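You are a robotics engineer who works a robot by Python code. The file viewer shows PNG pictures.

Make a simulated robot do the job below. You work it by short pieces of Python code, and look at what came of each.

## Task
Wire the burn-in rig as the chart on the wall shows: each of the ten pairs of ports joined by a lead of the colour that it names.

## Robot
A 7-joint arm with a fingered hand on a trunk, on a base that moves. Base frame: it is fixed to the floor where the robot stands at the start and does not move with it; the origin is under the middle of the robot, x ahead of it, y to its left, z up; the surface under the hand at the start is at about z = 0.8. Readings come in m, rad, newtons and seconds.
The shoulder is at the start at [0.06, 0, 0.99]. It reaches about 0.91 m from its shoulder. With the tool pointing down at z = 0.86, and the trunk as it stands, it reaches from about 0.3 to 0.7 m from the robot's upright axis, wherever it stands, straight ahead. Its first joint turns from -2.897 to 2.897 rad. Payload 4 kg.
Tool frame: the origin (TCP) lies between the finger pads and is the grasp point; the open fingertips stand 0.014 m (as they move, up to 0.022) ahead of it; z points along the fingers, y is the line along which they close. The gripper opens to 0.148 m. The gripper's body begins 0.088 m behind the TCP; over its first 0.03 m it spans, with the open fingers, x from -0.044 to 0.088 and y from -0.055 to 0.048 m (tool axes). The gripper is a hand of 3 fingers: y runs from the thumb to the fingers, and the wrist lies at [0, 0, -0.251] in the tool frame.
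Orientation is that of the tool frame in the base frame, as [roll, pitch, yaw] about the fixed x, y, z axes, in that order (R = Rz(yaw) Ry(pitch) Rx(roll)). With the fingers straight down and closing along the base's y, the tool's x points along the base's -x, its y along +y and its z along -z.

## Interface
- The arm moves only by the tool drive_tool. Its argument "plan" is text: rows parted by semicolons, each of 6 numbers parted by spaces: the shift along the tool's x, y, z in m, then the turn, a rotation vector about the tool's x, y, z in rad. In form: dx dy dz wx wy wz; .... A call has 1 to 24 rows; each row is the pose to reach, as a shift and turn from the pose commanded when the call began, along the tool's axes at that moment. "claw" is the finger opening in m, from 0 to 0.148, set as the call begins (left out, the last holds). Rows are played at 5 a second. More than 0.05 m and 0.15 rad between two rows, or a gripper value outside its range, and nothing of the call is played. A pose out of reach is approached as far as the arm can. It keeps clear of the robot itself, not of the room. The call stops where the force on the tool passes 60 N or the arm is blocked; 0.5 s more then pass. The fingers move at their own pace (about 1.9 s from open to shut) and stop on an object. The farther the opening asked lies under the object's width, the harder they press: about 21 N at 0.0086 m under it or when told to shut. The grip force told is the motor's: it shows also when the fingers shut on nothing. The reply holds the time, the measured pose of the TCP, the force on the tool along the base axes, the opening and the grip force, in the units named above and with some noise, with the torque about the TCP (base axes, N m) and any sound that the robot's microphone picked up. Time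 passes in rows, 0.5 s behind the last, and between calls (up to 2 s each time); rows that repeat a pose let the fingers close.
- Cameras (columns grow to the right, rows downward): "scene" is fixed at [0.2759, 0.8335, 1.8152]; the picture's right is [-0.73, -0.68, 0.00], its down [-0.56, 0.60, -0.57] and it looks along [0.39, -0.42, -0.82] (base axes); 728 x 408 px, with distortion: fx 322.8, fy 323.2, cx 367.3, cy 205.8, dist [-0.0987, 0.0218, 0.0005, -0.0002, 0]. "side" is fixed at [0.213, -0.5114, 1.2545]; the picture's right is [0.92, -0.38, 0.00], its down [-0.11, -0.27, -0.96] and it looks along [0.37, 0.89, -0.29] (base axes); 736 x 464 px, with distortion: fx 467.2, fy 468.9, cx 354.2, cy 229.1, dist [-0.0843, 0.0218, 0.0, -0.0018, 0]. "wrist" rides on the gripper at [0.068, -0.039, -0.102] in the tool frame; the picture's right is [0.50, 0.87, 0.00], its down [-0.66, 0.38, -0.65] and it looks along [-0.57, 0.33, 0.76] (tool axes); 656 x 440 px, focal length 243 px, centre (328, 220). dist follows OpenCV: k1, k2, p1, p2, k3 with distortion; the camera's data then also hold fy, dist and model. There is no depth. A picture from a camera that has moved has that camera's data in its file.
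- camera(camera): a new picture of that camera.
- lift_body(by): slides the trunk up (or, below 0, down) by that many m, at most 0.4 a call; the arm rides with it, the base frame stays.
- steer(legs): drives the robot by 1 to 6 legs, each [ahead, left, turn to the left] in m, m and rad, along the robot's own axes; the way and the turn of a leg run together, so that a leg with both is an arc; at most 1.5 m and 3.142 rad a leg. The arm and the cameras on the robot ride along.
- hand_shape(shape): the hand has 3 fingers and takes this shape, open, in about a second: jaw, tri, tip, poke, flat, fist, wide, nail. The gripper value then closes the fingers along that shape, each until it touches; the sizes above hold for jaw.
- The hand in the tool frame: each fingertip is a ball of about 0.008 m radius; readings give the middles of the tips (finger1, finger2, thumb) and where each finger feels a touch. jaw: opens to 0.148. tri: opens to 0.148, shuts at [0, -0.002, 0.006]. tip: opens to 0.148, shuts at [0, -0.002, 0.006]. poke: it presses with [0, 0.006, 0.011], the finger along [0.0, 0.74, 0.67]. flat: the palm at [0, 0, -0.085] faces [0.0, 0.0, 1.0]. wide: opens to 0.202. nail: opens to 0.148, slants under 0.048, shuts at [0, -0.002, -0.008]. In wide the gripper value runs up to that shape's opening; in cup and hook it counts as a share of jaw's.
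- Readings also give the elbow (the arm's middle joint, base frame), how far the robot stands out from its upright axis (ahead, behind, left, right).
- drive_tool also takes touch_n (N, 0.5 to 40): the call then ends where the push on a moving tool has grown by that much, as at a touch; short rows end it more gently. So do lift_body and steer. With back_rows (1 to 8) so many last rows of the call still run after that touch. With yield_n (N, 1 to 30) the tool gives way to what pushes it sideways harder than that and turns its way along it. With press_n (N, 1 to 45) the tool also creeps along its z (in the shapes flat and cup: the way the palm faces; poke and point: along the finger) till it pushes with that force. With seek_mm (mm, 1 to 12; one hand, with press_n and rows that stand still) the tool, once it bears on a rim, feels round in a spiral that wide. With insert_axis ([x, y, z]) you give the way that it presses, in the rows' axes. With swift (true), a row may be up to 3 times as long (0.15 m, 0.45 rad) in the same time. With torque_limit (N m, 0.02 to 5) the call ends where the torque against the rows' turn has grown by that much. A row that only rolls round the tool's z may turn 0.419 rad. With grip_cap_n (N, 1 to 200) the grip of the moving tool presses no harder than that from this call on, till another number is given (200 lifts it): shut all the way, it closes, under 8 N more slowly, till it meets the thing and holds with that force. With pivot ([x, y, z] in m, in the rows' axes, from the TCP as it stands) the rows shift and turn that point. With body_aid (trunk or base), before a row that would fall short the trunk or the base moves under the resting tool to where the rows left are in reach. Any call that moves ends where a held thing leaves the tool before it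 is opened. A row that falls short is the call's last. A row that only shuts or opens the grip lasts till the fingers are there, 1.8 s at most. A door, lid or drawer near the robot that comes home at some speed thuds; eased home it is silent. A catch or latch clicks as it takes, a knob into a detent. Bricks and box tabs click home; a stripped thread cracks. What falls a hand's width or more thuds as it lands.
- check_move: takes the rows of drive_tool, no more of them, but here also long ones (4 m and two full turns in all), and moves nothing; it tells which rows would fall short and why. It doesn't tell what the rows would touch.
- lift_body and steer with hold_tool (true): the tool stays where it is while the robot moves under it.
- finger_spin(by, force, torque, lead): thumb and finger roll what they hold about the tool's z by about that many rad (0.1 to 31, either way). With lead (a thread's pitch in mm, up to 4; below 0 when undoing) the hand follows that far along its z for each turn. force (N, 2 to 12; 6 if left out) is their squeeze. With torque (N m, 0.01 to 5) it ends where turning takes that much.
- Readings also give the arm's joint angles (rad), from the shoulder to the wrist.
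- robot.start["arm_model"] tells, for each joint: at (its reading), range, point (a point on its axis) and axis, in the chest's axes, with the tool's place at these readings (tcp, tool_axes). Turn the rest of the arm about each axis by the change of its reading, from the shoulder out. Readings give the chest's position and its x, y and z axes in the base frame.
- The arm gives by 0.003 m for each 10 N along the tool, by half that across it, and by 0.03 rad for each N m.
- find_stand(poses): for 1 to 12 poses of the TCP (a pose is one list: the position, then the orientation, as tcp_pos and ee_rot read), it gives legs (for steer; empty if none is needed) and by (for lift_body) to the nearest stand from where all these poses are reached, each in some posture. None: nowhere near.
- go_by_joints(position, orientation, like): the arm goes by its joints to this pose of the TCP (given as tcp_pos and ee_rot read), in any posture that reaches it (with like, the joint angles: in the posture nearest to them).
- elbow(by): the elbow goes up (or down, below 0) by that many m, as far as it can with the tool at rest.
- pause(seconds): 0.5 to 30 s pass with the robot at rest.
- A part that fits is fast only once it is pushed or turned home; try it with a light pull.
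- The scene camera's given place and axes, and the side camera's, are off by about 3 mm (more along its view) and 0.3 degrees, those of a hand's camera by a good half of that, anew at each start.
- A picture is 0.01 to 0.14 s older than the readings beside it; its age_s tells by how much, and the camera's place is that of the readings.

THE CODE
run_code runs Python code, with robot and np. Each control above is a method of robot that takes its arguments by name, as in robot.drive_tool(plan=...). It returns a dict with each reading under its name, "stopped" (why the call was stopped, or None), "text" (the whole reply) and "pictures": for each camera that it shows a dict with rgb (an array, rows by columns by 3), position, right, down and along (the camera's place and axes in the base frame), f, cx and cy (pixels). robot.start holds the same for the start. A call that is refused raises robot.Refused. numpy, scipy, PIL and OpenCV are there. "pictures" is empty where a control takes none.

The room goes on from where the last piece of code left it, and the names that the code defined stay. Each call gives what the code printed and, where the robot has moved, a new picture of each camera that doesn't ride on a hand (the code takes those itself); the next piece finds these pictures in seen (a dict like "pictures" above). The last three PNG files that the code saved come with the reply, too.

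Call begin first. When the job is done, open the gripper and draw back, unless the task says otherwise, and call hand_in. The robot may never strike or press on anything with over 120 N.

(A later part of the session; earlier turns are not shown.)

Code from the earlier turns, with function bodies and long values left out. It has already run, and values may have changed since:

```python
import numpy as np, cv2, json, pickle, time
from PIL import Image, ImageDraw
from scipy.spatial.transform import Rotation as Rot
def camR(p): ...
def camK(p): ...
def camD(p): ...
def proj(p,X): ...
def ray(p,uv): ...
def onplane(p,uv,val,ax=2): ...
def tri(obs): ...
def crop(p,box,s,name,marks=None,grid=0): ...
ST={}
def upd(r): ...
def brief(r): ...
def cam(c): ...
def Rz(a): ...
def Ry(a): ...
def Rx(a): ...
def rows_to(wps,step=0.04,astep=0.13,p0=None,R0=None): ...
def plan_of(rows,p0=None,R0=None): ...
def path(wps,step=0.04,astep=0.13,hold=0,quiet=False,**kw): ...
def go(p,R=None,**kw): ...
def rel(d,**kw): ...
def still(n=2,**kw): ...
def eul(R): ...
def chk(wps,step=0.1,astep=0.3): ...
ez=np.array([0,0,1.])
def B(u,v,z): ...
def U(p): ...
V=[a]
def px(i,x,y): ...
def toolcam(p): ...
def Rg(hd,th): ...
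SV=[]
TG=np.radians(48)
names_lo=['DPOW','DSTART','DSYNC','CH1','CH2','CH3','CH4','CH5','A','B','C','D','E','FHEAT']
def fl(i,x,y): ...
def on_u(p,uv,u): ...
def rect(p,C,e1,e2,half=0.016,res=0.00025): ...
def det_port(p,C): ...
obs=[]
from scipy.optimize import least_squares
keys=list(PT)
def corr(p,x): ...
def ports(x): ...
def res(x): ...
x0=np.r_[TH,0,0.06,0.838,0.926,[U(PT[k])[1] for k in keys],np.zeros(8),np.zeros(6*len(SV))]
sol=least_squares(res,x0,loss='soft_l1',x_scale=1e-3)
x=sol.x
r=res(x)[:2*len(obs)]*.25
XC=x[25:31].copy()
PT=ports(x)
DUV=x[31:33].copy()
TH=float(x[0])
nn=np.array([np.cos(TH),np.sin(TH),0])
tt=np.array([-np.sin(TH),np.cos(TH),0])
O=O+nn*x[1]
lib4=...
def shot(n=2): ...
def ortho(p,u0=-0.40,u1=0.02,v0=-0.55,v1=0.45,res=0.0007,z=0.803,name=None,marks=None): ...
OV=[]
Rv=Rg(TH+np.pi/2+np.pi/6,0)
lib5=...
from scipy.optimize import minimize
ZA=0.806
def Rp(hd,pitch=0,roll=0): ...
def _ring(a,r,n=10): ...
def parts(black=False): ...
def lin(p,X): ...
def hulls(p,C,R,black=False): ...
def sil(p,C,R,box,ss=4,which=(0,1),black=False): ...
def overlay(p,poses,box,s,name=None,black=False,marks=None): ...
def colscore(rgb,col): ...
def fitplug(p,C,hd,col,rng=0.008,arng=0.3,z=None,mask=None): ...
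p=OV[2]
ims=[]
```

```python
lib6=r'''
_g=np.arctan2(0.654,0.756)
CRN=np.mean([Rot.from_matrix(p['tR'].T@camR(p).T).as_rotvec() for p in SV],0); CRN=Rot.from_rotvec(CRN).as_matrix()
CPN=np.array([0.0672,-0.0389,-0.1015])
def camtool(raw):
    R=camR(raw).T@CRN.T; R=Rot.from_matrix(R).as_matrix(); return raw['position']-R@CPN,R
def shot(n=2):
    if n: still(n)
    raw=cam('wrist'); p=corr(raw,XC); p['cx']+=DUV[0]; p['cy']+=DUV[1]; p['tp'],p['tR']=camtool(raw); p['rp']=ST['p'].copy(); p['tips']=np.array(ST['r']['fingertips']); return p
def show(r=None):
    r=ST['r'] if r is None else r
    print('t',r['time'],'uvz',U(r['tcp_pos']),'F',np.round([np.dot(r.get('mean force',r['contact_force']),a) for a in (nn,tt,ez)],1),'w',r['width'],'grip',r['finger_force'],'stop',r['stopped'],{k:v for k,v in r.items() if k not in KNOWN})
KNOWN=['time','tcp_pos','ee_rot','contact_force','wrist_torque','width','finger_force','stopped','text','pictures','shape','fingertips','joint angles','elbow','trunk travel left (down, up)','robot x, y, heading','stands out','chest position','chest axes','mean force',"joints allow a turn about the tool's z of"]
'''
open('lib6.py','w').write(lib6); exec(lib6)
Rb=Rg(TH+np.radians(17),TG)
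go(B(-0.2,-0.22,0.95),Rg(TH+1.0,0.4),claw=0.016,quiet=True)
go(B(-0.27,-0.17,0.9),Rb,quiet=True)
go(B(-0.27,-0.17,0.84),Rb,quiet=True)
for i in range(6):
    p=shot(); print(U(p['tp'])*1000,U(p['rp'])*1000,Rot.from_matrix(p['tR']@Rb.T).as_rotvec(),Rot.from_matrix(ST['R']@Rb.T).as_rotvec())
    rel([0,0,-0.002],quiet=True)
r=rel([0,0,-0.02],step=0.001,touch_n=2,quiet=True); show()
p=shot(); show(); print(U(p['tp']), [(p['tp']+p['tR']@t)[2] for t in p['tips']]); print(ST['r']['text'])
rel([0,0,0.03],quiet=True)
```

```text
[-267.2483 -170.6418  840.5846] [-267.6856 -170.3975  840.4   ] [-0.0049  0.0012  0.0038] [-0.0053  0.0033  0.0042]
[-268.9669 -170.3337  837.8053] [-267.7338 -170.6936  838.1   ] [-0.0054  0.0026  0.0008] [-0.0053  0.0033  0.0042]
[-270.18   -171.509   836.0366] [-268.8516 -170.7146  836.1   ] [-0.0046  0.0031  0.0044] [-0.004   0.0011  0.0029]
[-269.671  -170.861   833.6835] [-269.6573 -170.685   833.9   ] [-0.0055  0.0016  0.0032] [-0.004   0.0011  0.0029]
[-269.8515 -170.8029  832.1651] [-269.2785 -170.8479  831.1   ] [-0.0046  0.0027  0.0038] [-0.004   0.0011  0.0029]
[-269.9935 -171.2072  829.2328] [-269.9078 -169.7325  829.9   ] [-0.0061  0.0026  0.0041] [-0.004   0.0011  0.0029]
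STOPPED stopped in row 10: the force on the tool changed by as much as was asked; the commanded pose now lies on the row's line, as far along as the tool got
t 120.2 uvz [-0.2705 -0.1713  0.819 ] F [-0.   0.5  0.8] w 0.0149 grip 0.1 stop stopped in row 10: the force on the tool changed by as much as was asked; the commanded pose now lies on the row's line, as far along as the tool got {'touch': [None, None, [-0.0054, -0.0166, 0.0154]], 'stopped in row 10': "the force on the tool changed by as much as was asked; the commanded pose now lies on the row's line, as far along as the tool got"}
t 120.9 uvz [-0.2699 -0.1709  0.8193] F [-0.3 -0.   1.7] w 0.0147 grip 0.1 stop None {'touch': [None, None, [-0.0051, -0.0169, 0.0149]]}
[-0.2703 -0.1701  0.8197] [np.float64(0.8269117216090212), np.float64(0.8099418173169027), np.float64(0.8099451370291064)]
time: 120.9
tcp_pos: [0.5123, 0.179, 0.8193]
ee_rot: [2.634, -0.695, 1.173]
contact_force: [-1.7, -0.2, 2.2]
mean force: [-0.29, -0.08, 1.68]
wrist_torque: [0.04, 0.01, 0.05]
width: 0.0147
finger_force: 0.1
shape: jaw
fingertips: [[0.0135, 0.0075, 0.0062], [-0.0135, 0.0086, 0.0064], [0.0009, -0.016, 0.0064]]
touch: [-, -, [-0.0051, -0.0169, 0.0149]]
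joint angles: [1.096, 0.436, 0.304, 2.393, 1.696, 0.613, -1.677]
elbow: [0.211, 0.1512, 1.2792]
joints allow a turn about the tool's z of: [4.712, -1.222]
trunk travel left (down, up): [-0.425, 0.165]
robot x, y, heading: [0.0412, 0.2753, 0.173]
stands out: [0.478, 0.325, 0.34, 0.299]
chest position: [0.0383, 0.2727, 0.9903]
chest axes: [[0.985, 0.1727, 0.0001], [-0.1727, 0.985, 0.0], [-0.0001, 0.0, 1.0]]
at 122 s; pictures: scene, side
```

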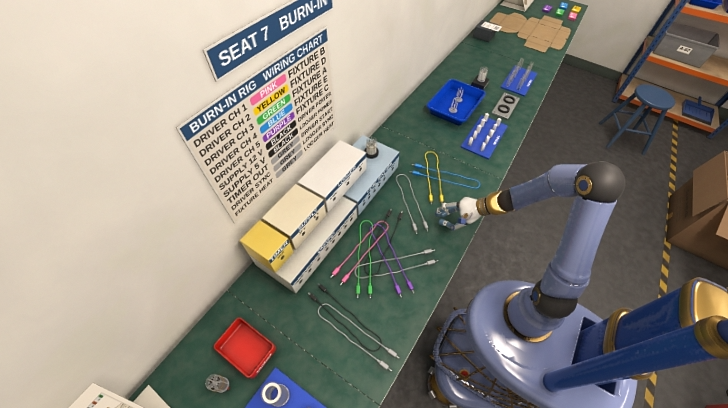

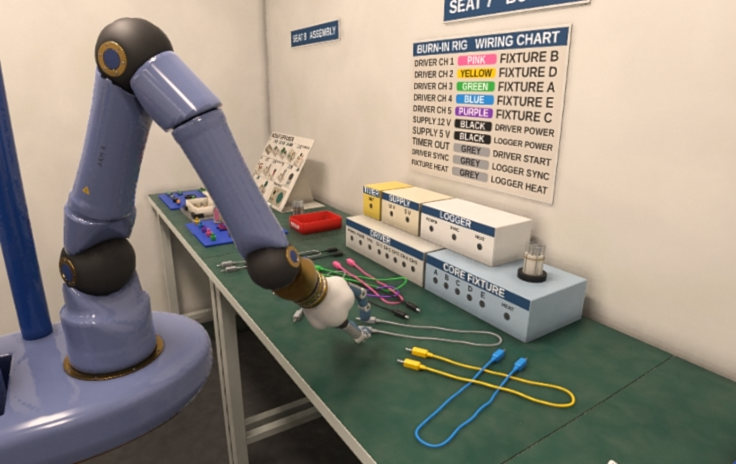

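```python
lib7=r'''
def ax(hd): return np.array([np.cos(hd),np.sin(hd),0.]),np.array([-np.sin(hd),np.cos(hd),0.])
def gpose(C,hd,th=None,s=-0.007,hs=0.0038):
    th=TG if th is None else th
    a,l=ax(hd); e3=np.cos(th)*a+np.sin(th)*ez; z=np.sin(th)*a-np.cos(th)*ez
    return C+s*a+hs*ez+0.0081*e3-0.006*z, Rg(hd,th)
def best(p): return (p['tp']+p['rp'])/2
def fine(p,R,n=2,tol=0.0007,**kw):
    for i in range(n):
        r=go(p,R,quiet=True,**kw)
        if r['stopped']: break
        still(1)
        if np.linalg.norm(ST['p']-p)<tol: break
    return r
def view(C,hd,col,th=None,name='a.png',w=0.026,rng=0.008,arng=0.3,back=0.04,up=0.03):
    G,R=gpose(C,hd,th); a,l=ax(hd)
    r=go(G-back*a+up*ez-0.01*l,R,claw=w,quiet=True,hold=1)
    if r['stopped']: return None
    p=shot(); C2,hd2,q,box=fitplug(p,C,hd,col,rng,arng)
    print('fit',U(C2),np.degrees(hd2-TH).round(1),'q',round(q,2))
    overlay(p,[(C2,Rp(hd2))],(208,60,448,260),4,name,black=col=='black')
    return C2,hd2,p
'''
open('lib7.py','w').write(lib7); exec(lib7)
C=B(-0.0841,-0.3312,ZA); hd=TH+np.radians(17)
go(B(-0.15,-0.34,0.89),Rg(hd,TG),quiet=True)
C,hd,p=view(C,hd,'blue'); show(); print(ST['r']['joint angles'])
```

```text
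fit [-0.0812 -0.3303  0.806 ] 15.8 q 0.92
t 124.9 uvz [-0.1232 -0.3529  0.85  ] F [0.2 0.  0. ] w 0.0243 grip 0.1 stop None {}
[0.948, 0.817, 0.134, 1.443, 1.03, 0.789, -0.833]
at 125 s; pictures: scene, side, a.png
```

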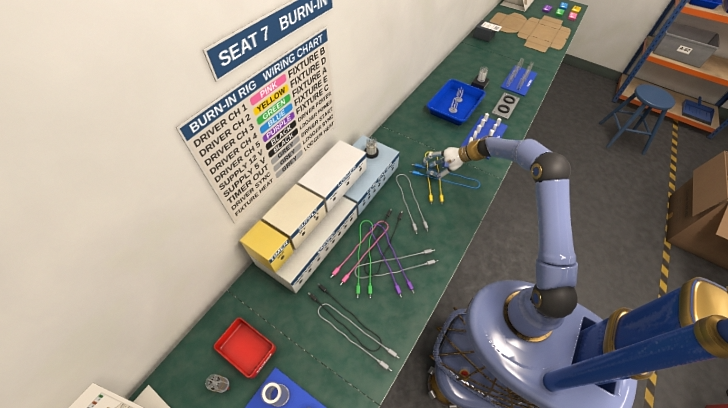

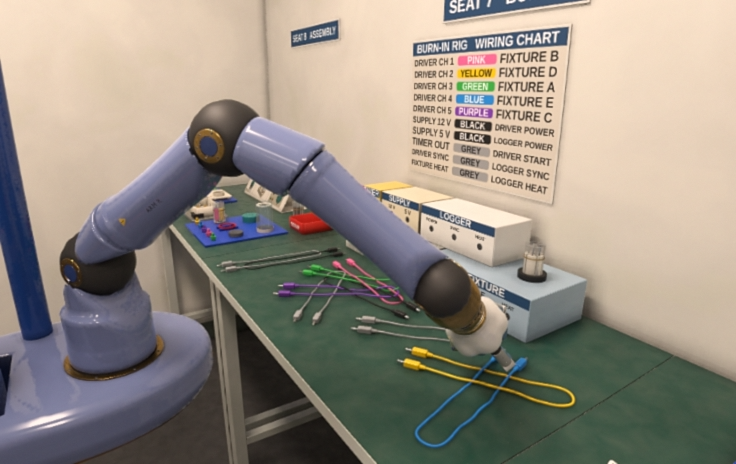

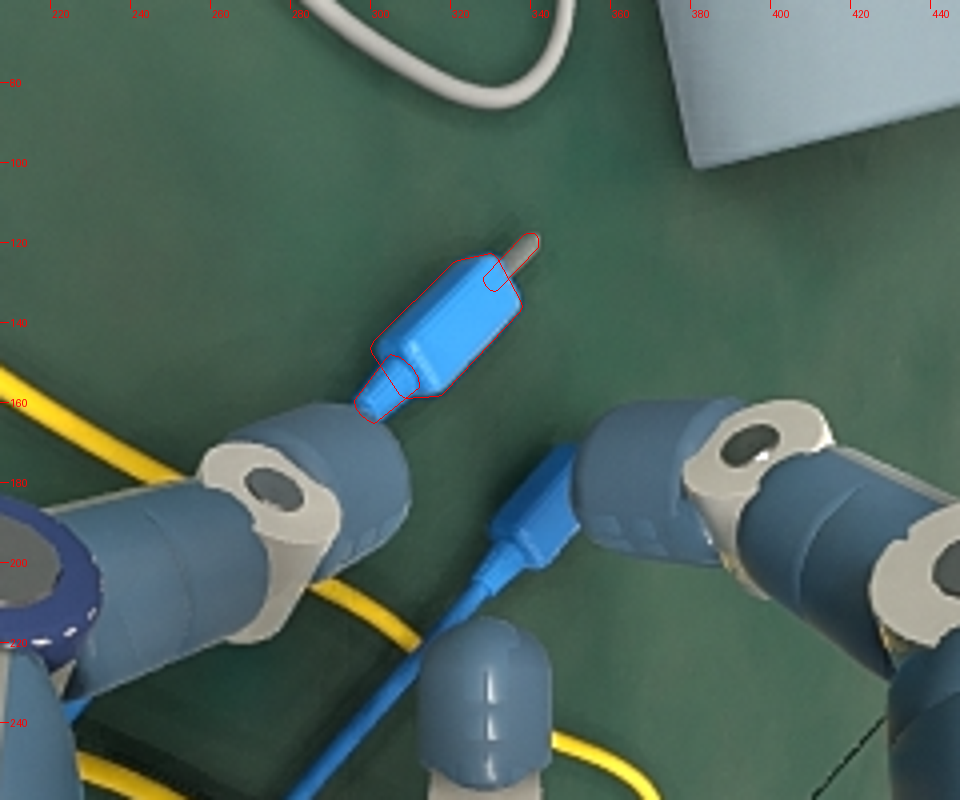

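```python
def uncorr(p):
    q=dict(p); Rn=camR(p).T; Rm=Rn@Rot.from_rotvec(XC[3:6]).as_matrix().T
    q['position']=p['position']-Rm@XC[:3]; q['right'],q['down'],q['along']=Rm.T; q['cx']=328.;q['cy']=220.; return q
def recorr(raw):
    p=corr(raw,XC); p['cx']=328+DUV[0]; p['cy']=220+DUV[1]; return p
RAW=SV+V+[uncorr(q) for q in OV]+[uncorr(p)]+[FWp for FWp in []]
PL={'b1':(B(-0.083,-0.331,ZA),17,'blue'),'b2':(B(-0.073,-0.371,ZA),17,'blue'),'y1':(B(-0.1933,-0.2488,ZA),122,'yellow'),'y2':(B(-0.228,-0.271,ZA),122,'yellow'),
'p1':(B(-0.067,0.202,ZA),88,'pink'),'p2':(B(-0.109,0.204,ZA),88,'pink'),'g1':(B(-0.166,0.213,ZA),125,'green'),'g2':(B(-0.2,0.19,ZA),125,'green'),
'e1':(B(-0.205,-0.093,ZA),135,'grey'),'e2':(B(-0.233,-0.123,ZA),135,'grey')}
pobs=[];ims=[]
obs=[]
for i,raw in enumerate(RAW):
    q=recorr(raw)
    for k,C_ in PT.items():
        r=det_port(q,C_)
        if r: obs.append((i,k,r[0]))
    for k,(C_,h_,col) in PL.items():
        d=(C_-q['position']); uv=proj(q,C_)
        if d@q['along']<0.05 or np.linalg.norm(d)>0.3 or not(40<uv[0]<616 and 30<uv[1]<410): continue
        if colscore(q['rgb'],col)[int(uv[1])-3:int(uv[1])+4,int(uv[0])-3:int(uv[0])+4].max()<0.5: continue
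        C2,h2,qq,box=fitplug(q,C_,TH+np.radians(h_),col,0.005,0.1)
        if qq>0.88:
            pobs.append((i,k,proj(q,C2))); print(i,k,U(C2),np.degrees(h2-TH).round(1),round(qq,2)); ims.append(np.array(overlay(q,[(C2,Rp(h2))],box,3).resize((200,200))))
while len(ims)%7: ims.append(np.zeros_like(ims[0]))
Image.fromarray(np.vstack([np.hstack(ims[i:i+7]) for i in range(0,len(ims),7)])).save('a.png')
print(len(obs))
```

```text
1 b1 [-0.0836 -0.3285  0.806 ] 17.5 0.9
3 p1 [-0.0658  0.1982  0.806 ] 89.2 0.97
4 p1 [-0.0651  0.1993  0.806 ] 87.5 0.98
4 p2 [-0.1058  0.2022  0.806 ] 87.7 0.98
5 p1 [-0.066  0.2    0.806] 86.5 0.97
5 p2 [-0.1068  0.2028  0.806 ] 87.7 0.96
6 p2 [-0.1046  0.2042  0.806 ] 86.0 0.96
7 p1 [-0.0644  0.1993  0.806 ] 87.3 0.99
14 g2 [-0.1914  0.1909  0.806 ] 118.8 0.91
15 e1 [-0.202  -0.0992  0.806 ] 135.5 0.88
15 e2 [-0.2311 -0.1292  0.806 ] 136.1 0.92
16 y1 [-0.1944 -0.2469  0.806 ] 120.9 0.94
18 p1 [-0.0652  0.1999  0.806 ] 84.8 0.99
18 p2 [-0.1063  0.203   0.806 ] 86.9 1.0
18 g1 [-0.1626  0.2107  0.806 ] 121.3 0.98
19 g1 [-0.1633  0.2098  0.806 ] 121.4 0.94
20 b1 [-0.0842 -0.3311  0.806 ] 16.8 0.94
20 b2 [-0.0737 -0.3711  0.806 ] 17.8 0.94
20 y1 [-0.1932 -0.2492  0.806 ] 121.0 1.0
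21 b1 [-0.0811 -0.3303  0.806 ] 15.8 0.92
140
at 125 s; pictures: a.png
```

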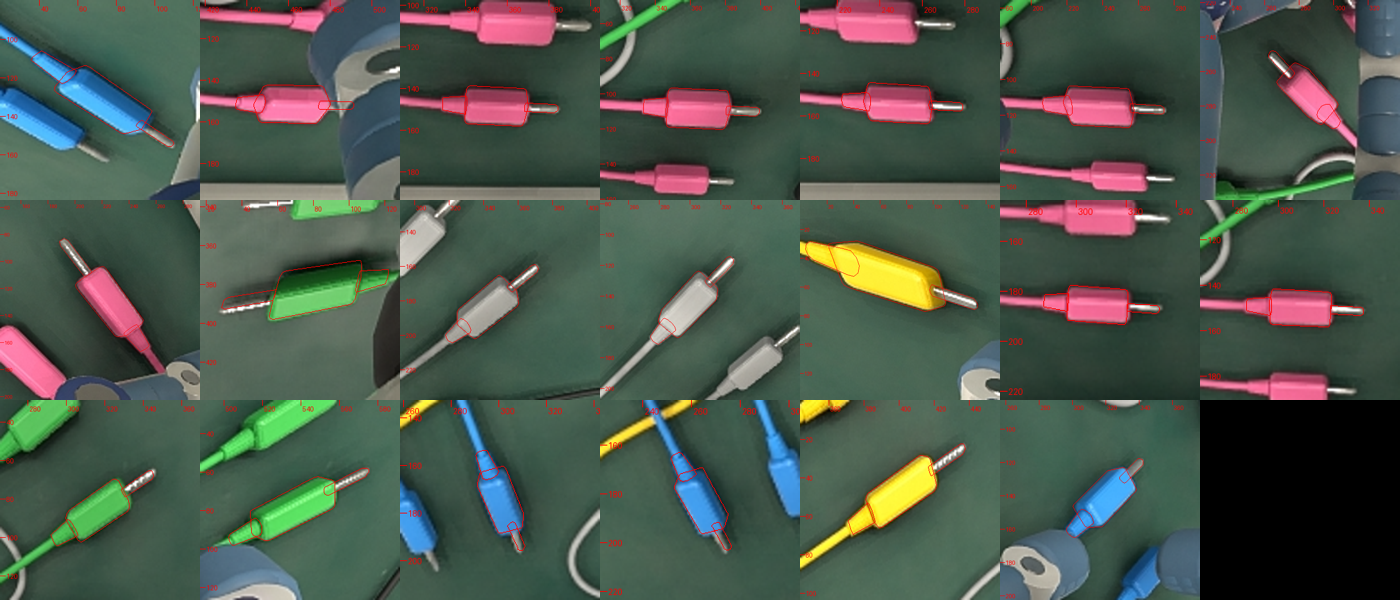

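```python
pk=sorted({o[1] for o in pobs}); nv=len(RAW)
def res2(x):
    P=ports(x); xc=x[25:31]; xv=x[33:33+6*nv].reshape(-1,6); xp=x[33+6*nv:].reshape(-1,2); out=[]
    cs=[corr(corr(p,xc),xv[i]) for i,p in enumerate(RAW)]
    for i,k,uv in obs: out+=list((lin(cs[i],P[k][None])[0]+x[31:33]-uv)/0.15)
    for i,k,uv in pobs: out+=list((lin(cs[i],np.r_[xp[pk.index(k)],ZA][None])[0]+x[31:33]-uv)/0.6)
    out+=list(xc/np.array([.002]*3+[.004]*3))+list((xv/np.array([.0005]*3+[.0015]*3)).ravel())+list((x[31:33])/0.5)
    return np.array(out)
x0=np.r_[TH,0,0.06,x[3],x[4],x[5:33],np.zeros(6*nv),np.ravel([PL[k][0][:2] for k in pk])]
sol=least_squares(res2,x0,loss='soft_l1',x_scale=1e-3,max_nfev=30); x2=sol.x
print(x2[:5],x2[25:33]); print(np.round(x2[5:25],4))
r=res2(x2); print((r[:2*len(obs)]*.15).std(),(r[2*len(obs):2*len(obs)+2*len(pobs)]*.6).round(1)); print(x2[33:33+6*nv].reshape(-1,6).std(0)*1000)
print(np.sqrt(np.diag(np.linalg.inv(sol.jac.T@sol.jac)))[[0,1,2,3,4,5,25,26,27,28,29,30]]*1000)
for k,q in zip(pk,x2[33+6*nv:].reshape(-1,2)): print(k,U(np.r_[q,ZA]))
```

```text
[ 0.1614 -0.0007  0.0594  0.8354  0.9255] [-0.0007 -0.0001 -0.0026  0.0007  0.0009 -0.0018 -0.0794 -0.3869]
[ 0.2991  0.2522  0.2052  0.1592  0.1233  0.0872  0.0512  0.0152 -0.0669 -0.1029 -0.1388 -0.175  -0.211  -0.2761  0.2902  0.1891  0.1191  0.0242 -0.0558
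 -0.136 ]
0.03387625023314721 [ 0.2  0.   0.4  0.1  0.1  0.2  0.  -0.   0.5  0.1  0.5  0.1  0.1  0.4  0.3  0.7  0.  -0.   0.  -0.   0.   0.   0.   0.1  0.2 -0.1 -0.3  0.   0.3 -0.5 -0.3
  0.2 -0.   0.3  0.  -0.  -0.2 -0.2 -0.4  0.3]
[0.5386 0.3403 0.4629 0.6219 0.7796 0.6151]
[0.8356 0.2654 0.2923 0.3199 0.3478 0.3379 0.2954 0.315  0.4172 1.0961 0.7115 0.6863]
b1 [-0.0825 -0.331   0.806 ]
b2 [-0.0724 -0.3712  0.806 ]
e1 [-0.2022 -0.098   0.806 ]
e2 [-0.2315 -0.1284  0.806 ]
g1 [-0.163   0.2111  0.806 ]
g2 [-0.1943  0.1918  0.806 ]
p1 [-0.0648  0.1999  0.806 ]
p2 [-0.106   0.2027  0.806 ]
y1 [-0.1928 -0.2485  0.806 ]
at 125 s; pictures: none, as the robot has not moved
```

```python
XC=x2[25:31].copy(); PT=ports(x2); DUV=x2[31:33].copy()
TH=float(x2[0]); nn=np.array([np.cos(TH),np.sin(TH),0]); tt=np.array([-np.sin(TH),np.cos(TH),0]); O=O+nn*x2[1]
R0=Rg(TH,TG)
pickle.dump(dict(XC=XC,PT=PT,DUV=DUV,TH=TH,O=O,CRN=CRN),open('cal.pkl','wb'))
p=shot(); C,hd,q,box=fitplug(p,C,hd,'blue'); print(U(C),np.degrees(hd-TH),q)
G,R=gpose(C,hd)
fine(G+ez*0.018,R)
go(G+ez*0.006,R,step=0.005,quiet=True,touch_n=3); show()
r=go(G-ez*0.003,R,step=0.001,touch_n=2,quiet=True); show()
p=shot(); print((best(p)-G)*1000)
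overlay(p,[(C,Rp(hd))],(228,120,428,280),5,'a.png')
```

```text
[-0.0807 -0.3307  0.806 ] 16.20665467360573 0.9277348907663583
t 128.8 uvz [-0.0854 -0.3327  0.8256] F [ 0.1  0.1 -0.3] w 0.0243 grip 0.1 stop None {}
STOPPED stopped in row 8: the force on the tool changed by as much as was asked; the commanded pose now lies on the row's line, as far along as the tool got
t 130.9 uvz [-0.0844 -0.3344  0.8211] F [ 0.1 -0.5  0.7] w 0.0259 grip 0.0 stop stopped in row 8: the force on the tool changed by as much as was asked; the commanded pose now lies on the row's line, as far along as the tool got {'touch': [None, None, [-0.0047, -0.0217, 0.0142]], 'stopped in row 8': "the force on the tool changed by as much as was asked; the commanded pose now lies on the row's line, as far along as the tool got"}
[ 1.3076 -1.0437  1.8267]
at 131 s; pictures: scene, side, a.png
```

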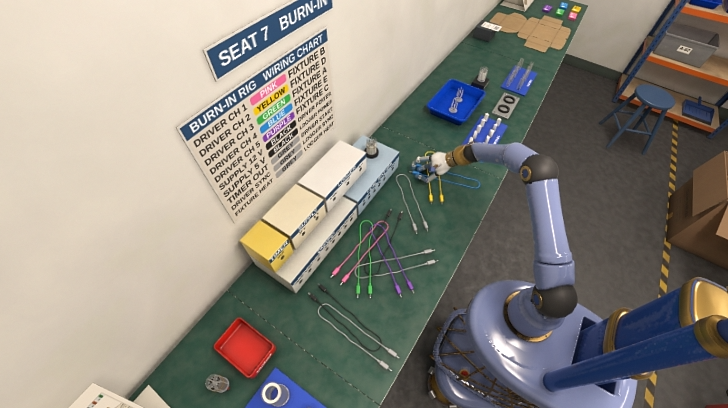

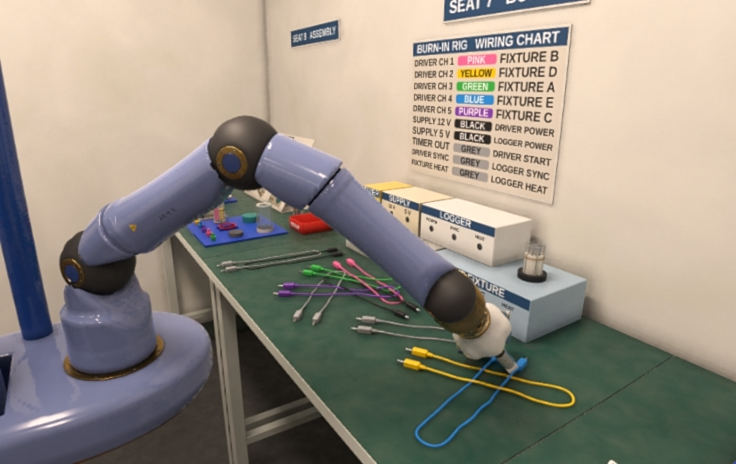

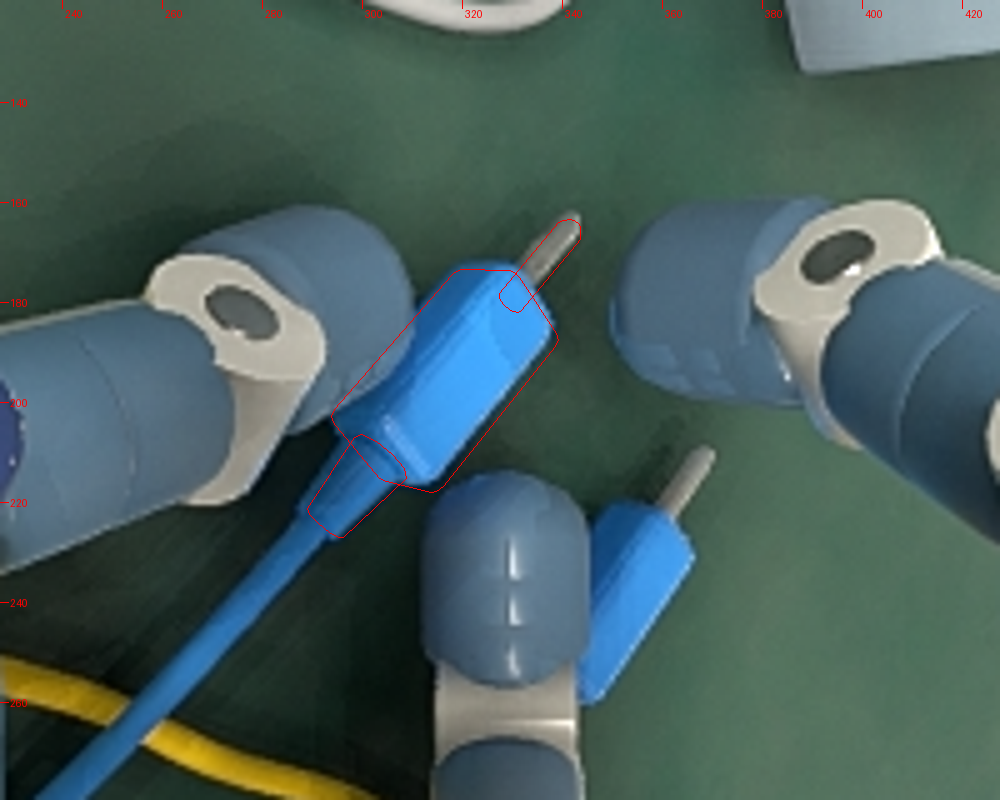

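```python
still(2,claw=0.019); show(); print(ST['r']['fingertips'])
r=rel([0,0,-0.005],step=0.0007,touch_n=2,quiet=True); show()
still(3,claw=0.0,grip_cap_n=20); show(); print(ST['r']['fingertips'])
p=shot(); show(); print(ST['r']['fingertips'])
overlay(p,[(C,Rp(hd))],(228,120,428,280),5,'a.png')
```

```text
t 132.5 uvz [-0.0844 -0.3343  0.821 ] F [-0.2 -0.   0.4] w 0.0188 grip 1.6 stop None {'touch': [None, [-0.0089, 0.0019, 0.0053], [-0.0044, -0.0093, 0.0047]]}
[[0.0102, 0.007, 0.0042], [-0.0126, 0.0061, 0.0053], [0.0, -0.016, 0.0044]]
STOPPED stopped in row 7: the force on the tool changed by as much as was asked; the commanded pose now lies on the row's line, as far along as the tool got
t 134.4 uvz [-0.0848 -0.3322  0.8181] F [0.5 0.2 1.5] w 0.0183 grip 0.3 stop stopped in row 7: the force on the tool changed by as much as was asked; the commanded pose now lies on the row's line, as far along as the tool got {'touch': [None, None, [-0.004, -0.0144, 0.0112]], 'stopped in row 7': "the force on the tool changed by as much as was asked; the commanded pose now lies on the row's line, as far along as the tool got"}
t 135.7 uvz [-0.0848 -0.3322  0.8181] F [ 0.2 -0.   0.5] w 0.0146 grip 13.6 stop None {'touch': [[-0.0022, 0.0032, 0.0076], [-0.0076, 0.0025, 0.0046], [-0.0023, -0.0082, 0.0043]]}
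[[0.0028, 0.002, 0.0001], [-0.0108, 0.0079, 0.0044], [0.0002, -0.0122, 0.0036]]
t 136.2 uvz [-0.0848 -0.3323  0.8181] F [-0.1 -0.4  1. ] w 0.0142 grip 13.7 stop None {'touch': [[-0.0013, 0.003, 0.0077], [-0.0069, 0.0035, 0.0037], [-0.0019, -0.0088, 0.0038]]}
[[0.0029, 0.0011, 0.0001], [-0.01, 0.0071, 0.005], [0.0002, -0.0122, 0.0036]]
at 136 s; pictures: scene, side, a.png
```

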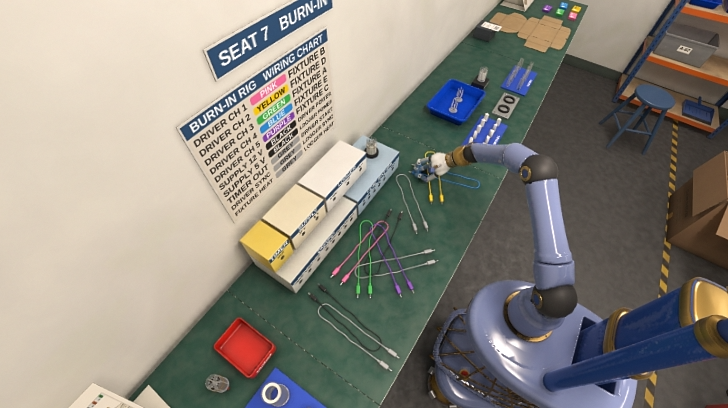

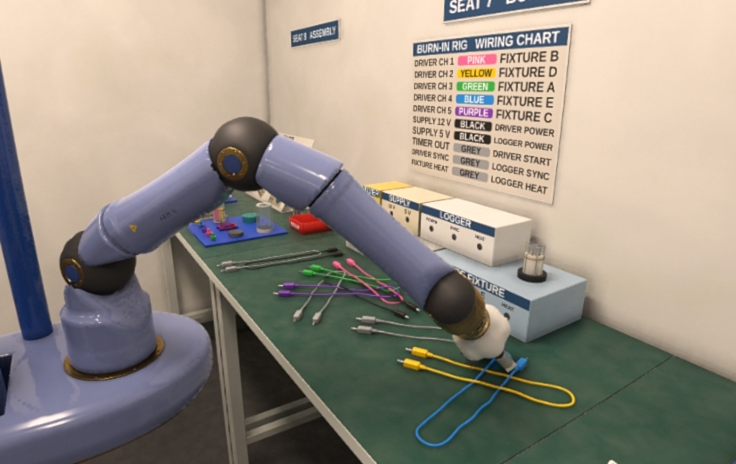

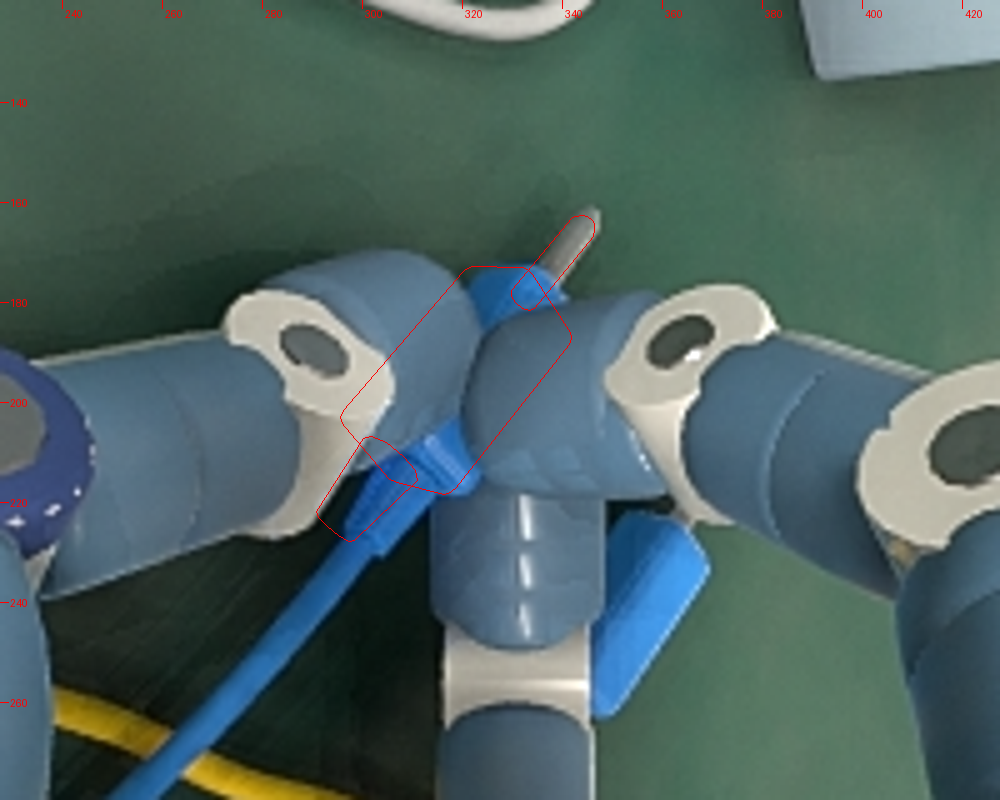

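```python
r=rel([0,0,0.02],step=0.005,quiet=True); show(); print(ST['r']['fingertips'])
p2=shot(); show()
overlay(p2,[(p2['tp']+p2['tR']@p['tR'].T@(C-p['tp']),p2['tR']@p['tR'].T@Rp(hd))],(228,120,428,280),5,'a.png')
b=cam('side');c=proj(b,ST['p']).astype(int)
crop(b,(c[0]-50,c[1]-50,c[0]+50,c[1]+40),9,'b.png')
```

```text
t 137.5 uvz [-0.0856 -0.3346  0.8389] F [ 0.1 -0.6  0.6] w 0.0136 grip 14.4 stop None {'touch': [[-0.001, -0.0016, 0.0068], [-0.0093, 0.0016, 0.0049], [-0.0029, -0.0082, 0.005]]}
[[0.002, 0.0006, 0.0004], [-0.0105, 0.0061, 0.0049], [-0.0002, -0.0131, 0.0052]]
t 138.4 uvz [-0.0848 -0.3334  0.8381] F [-0.2  0.   0.2] w 0.0142 grip 17.6 stop None {'touch': [[-0.0008, -0.0024, 0.007], [-0.0086, 0.0021, 0.0057], [-0.0017, -0.0079, 0.0048]]}
at 138 s; pictures: scene, side, a.png, b.png
```

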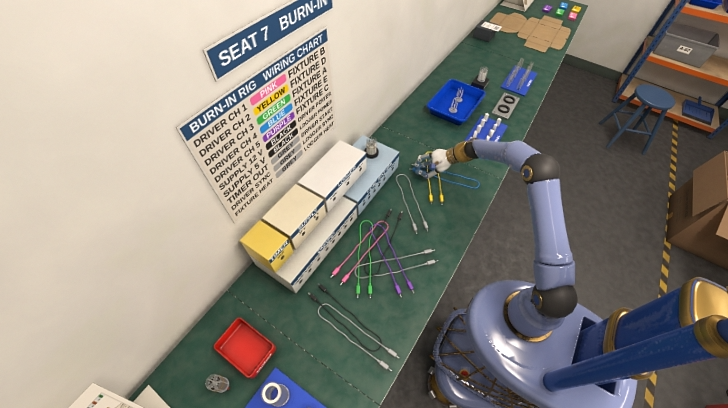

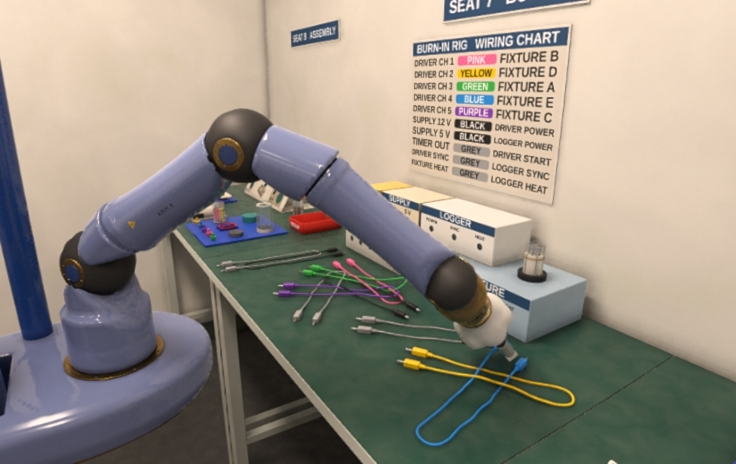

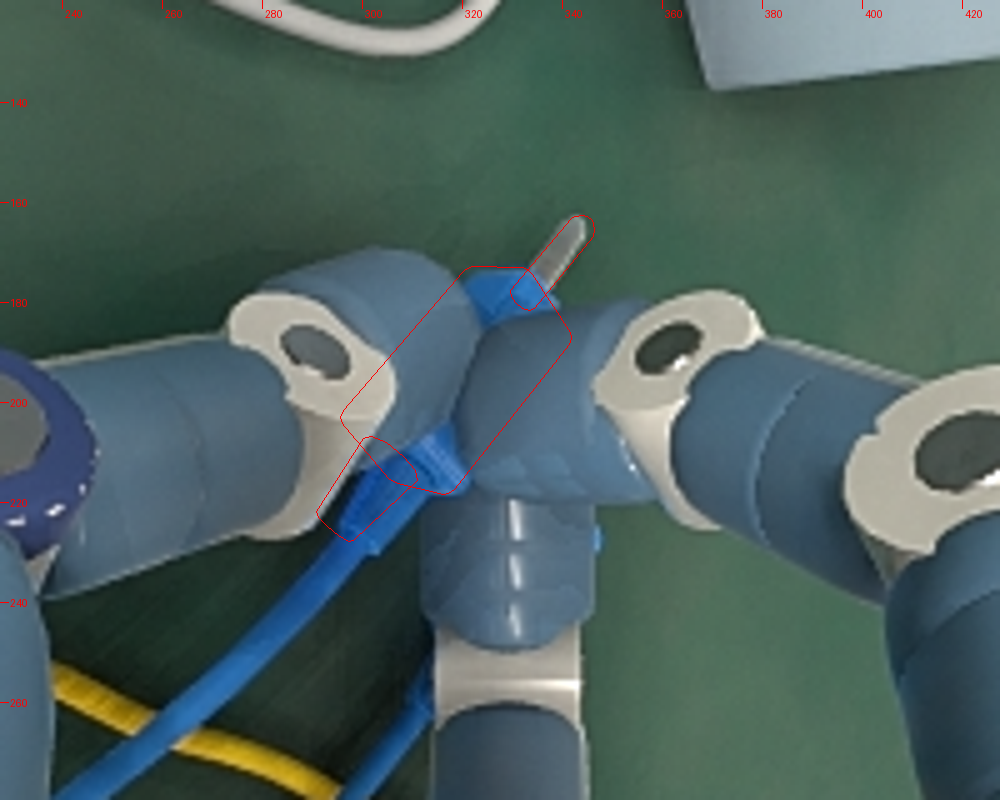

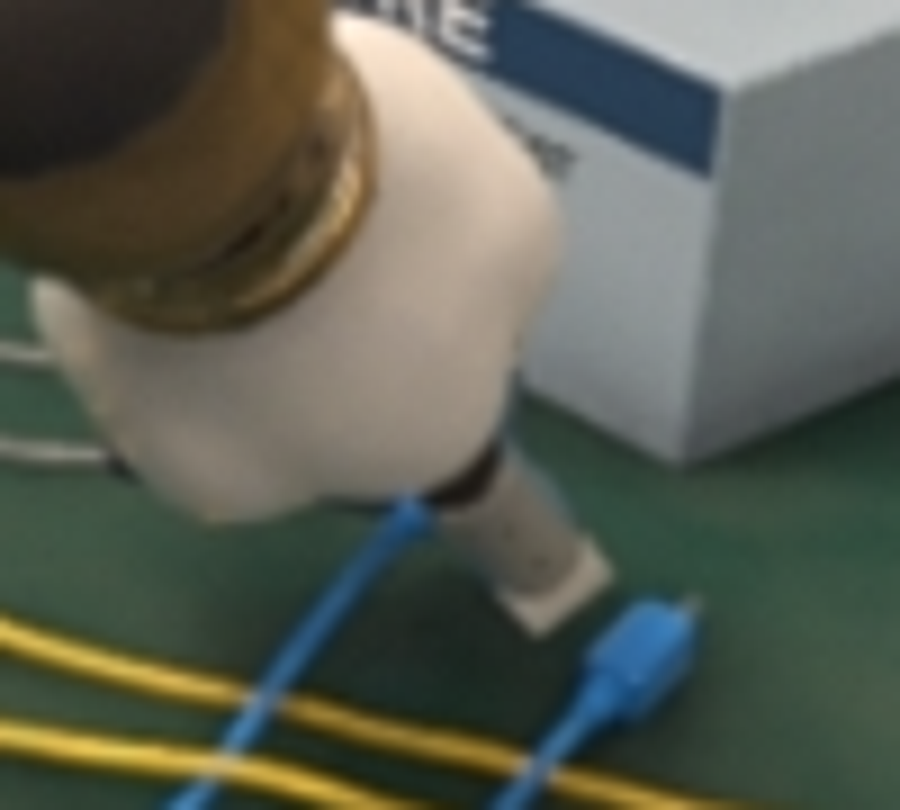

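```python
PH=(p['tR'].T@(C-p['tp']),p['tR'].T@Rp(hd))
r=go(B(-0.12,-0.30,0.93),R0,step=0.015,quiet=True); show()
p2=shot(); show()
overlay(p2,[(p2['tp']+p2['tR']@PH[0],p2['tR']@PH[1])],(0,0,656,440),2,'a.png')
b=cam('side')
crop(b,(380,280,620,460),5,'b.png')
```

```text
t 140.3 uvz [-0.1193 -0.3012  0.9311] F [-0.2  0.6  1.6] w 0.0135 grip 20.2 stop None {'touch': [[-0.0005, -0.0019, 0.0077], [-0.0089, 0.0022, 0.0041], [-0.0022, -0.0085, 0.0052]]}
t 141.2 uvz [-0.1192 -0.3011  0.9308] F [-0.  -0.3 -0.2] w 0.0143 grip 20.2 stop None {'touch': [[-0.001, -0.002, 0.0072], [-0.0091, 0.0022, 0.0048], [-0.0025, -0.0074, 0.0035]]}
at 141 s; pictures: scene, side, a.png, b.png
```

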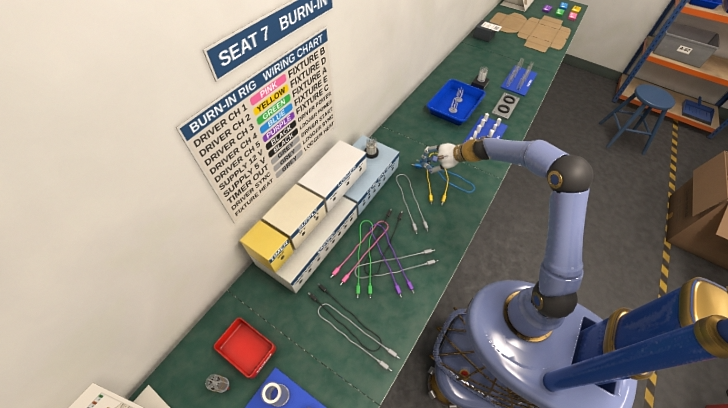

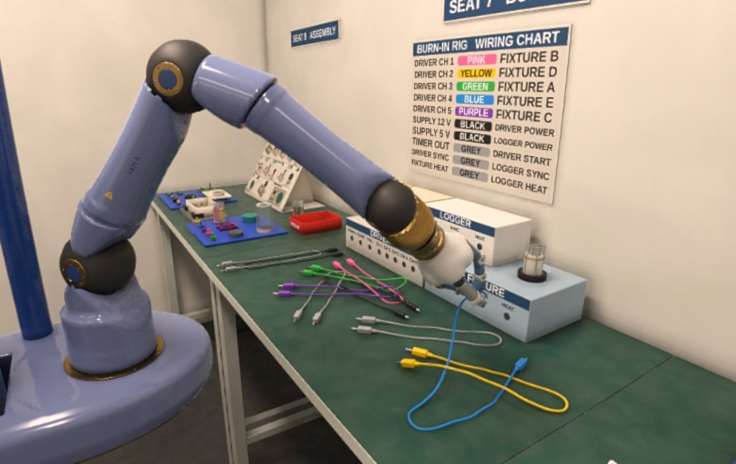

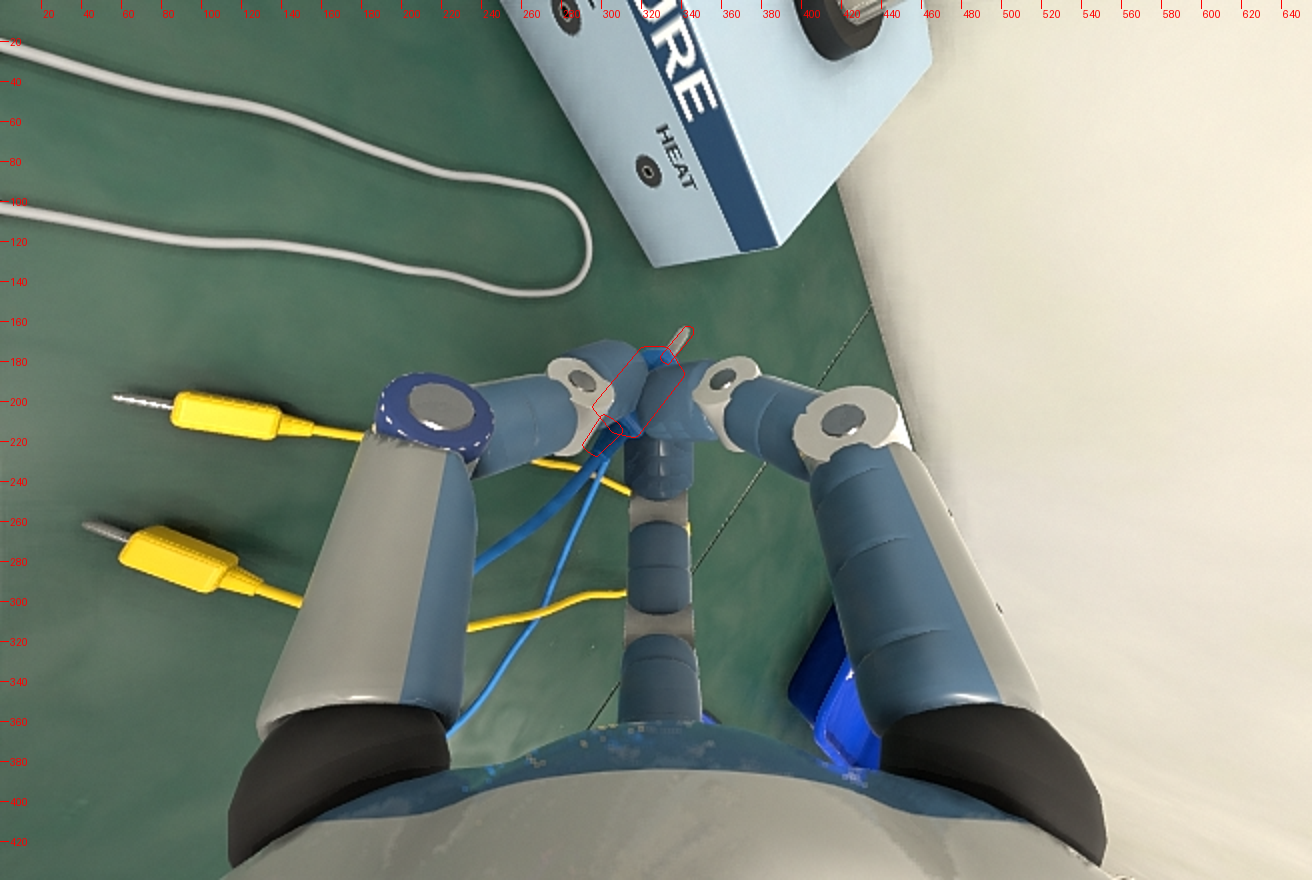

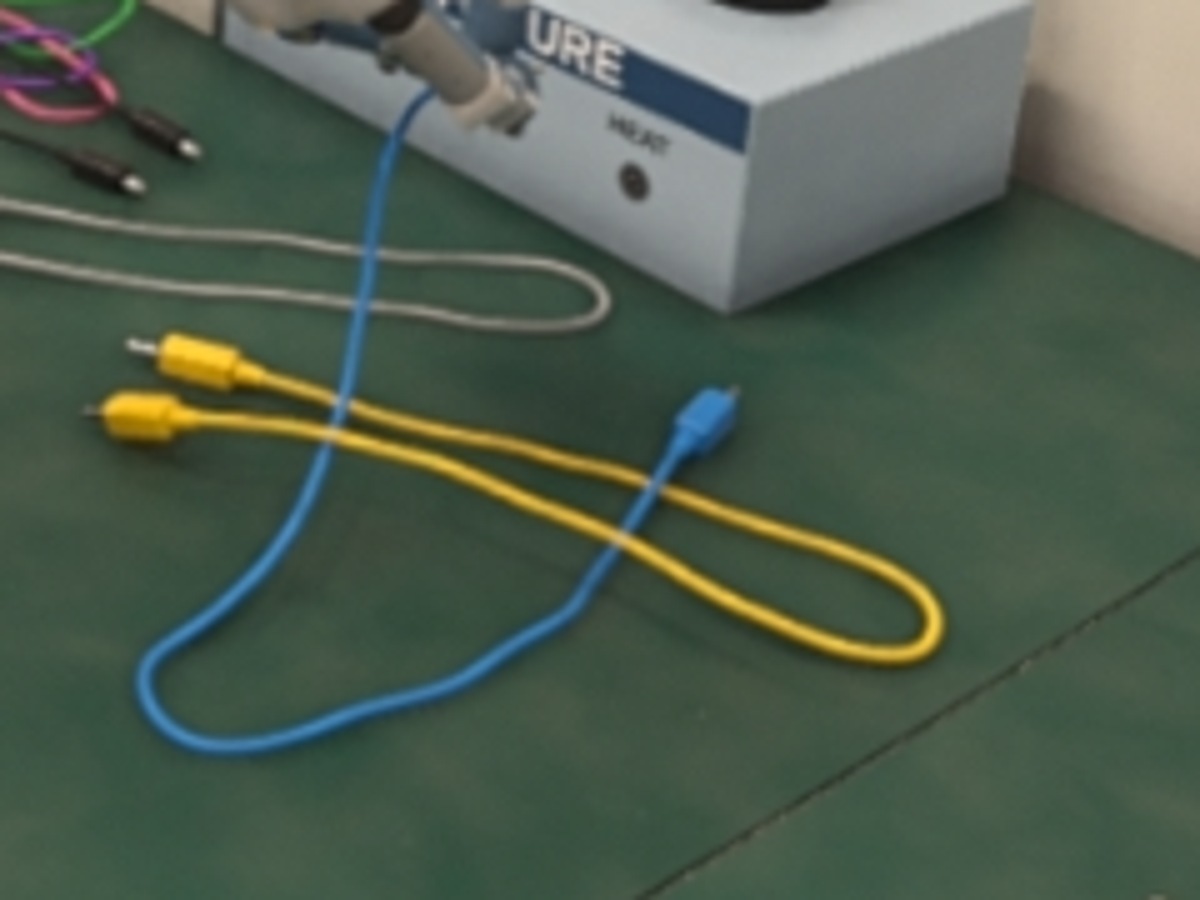

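```python
r=path([(B(-0.14,-0.22,0.93),R0),(B(-0.14,-0.1,0.96),R0),(B(-0.1,0.04,0.96),R0),(B(-0.07,0.05,0.87),R0)],step=0.015,quiet=True); show()
p2=shot(); show(); print(ST['r']['joint angles'])
overlay(p2,[(p2['tp']+p2['tR']@PH[0],p2['tR']@PH[1])],(228,120,428,280),5,'a.png')
ortho(cam('scene'),name='b.png')
b=cam('side'); crop(b,(260,200,620,460),4,'c.png')
```

```text
t 148.8 uvz [-0.0712  0.05    0.8693] F [-0.3 -0.1  0.6] w 0.0138 grip 19.6 stop None {'touch': [[-0.0009, -0.0015, 0.0058], [-0.0081, 0.0024, 0.0041], [-0.0018, -0.0086, 0.0039]]}
t 149.7 uvz [-0.0711  0.0498  0.8694] F [0.  0.3 0. ] w 0.0138 grip 20.0 stop None {'touch': [[-0.0014, -0.002, 0.0067], [-0.008, 0.0022, 0.0039], [-0.0024, -0.0084, 0.0047]]}
[0.421, 0.555, 0.654, 2.033, 0.991, -0.414, -0.04]
at 150 s; pictures: scene, side, a.png, b.png, c.png
```

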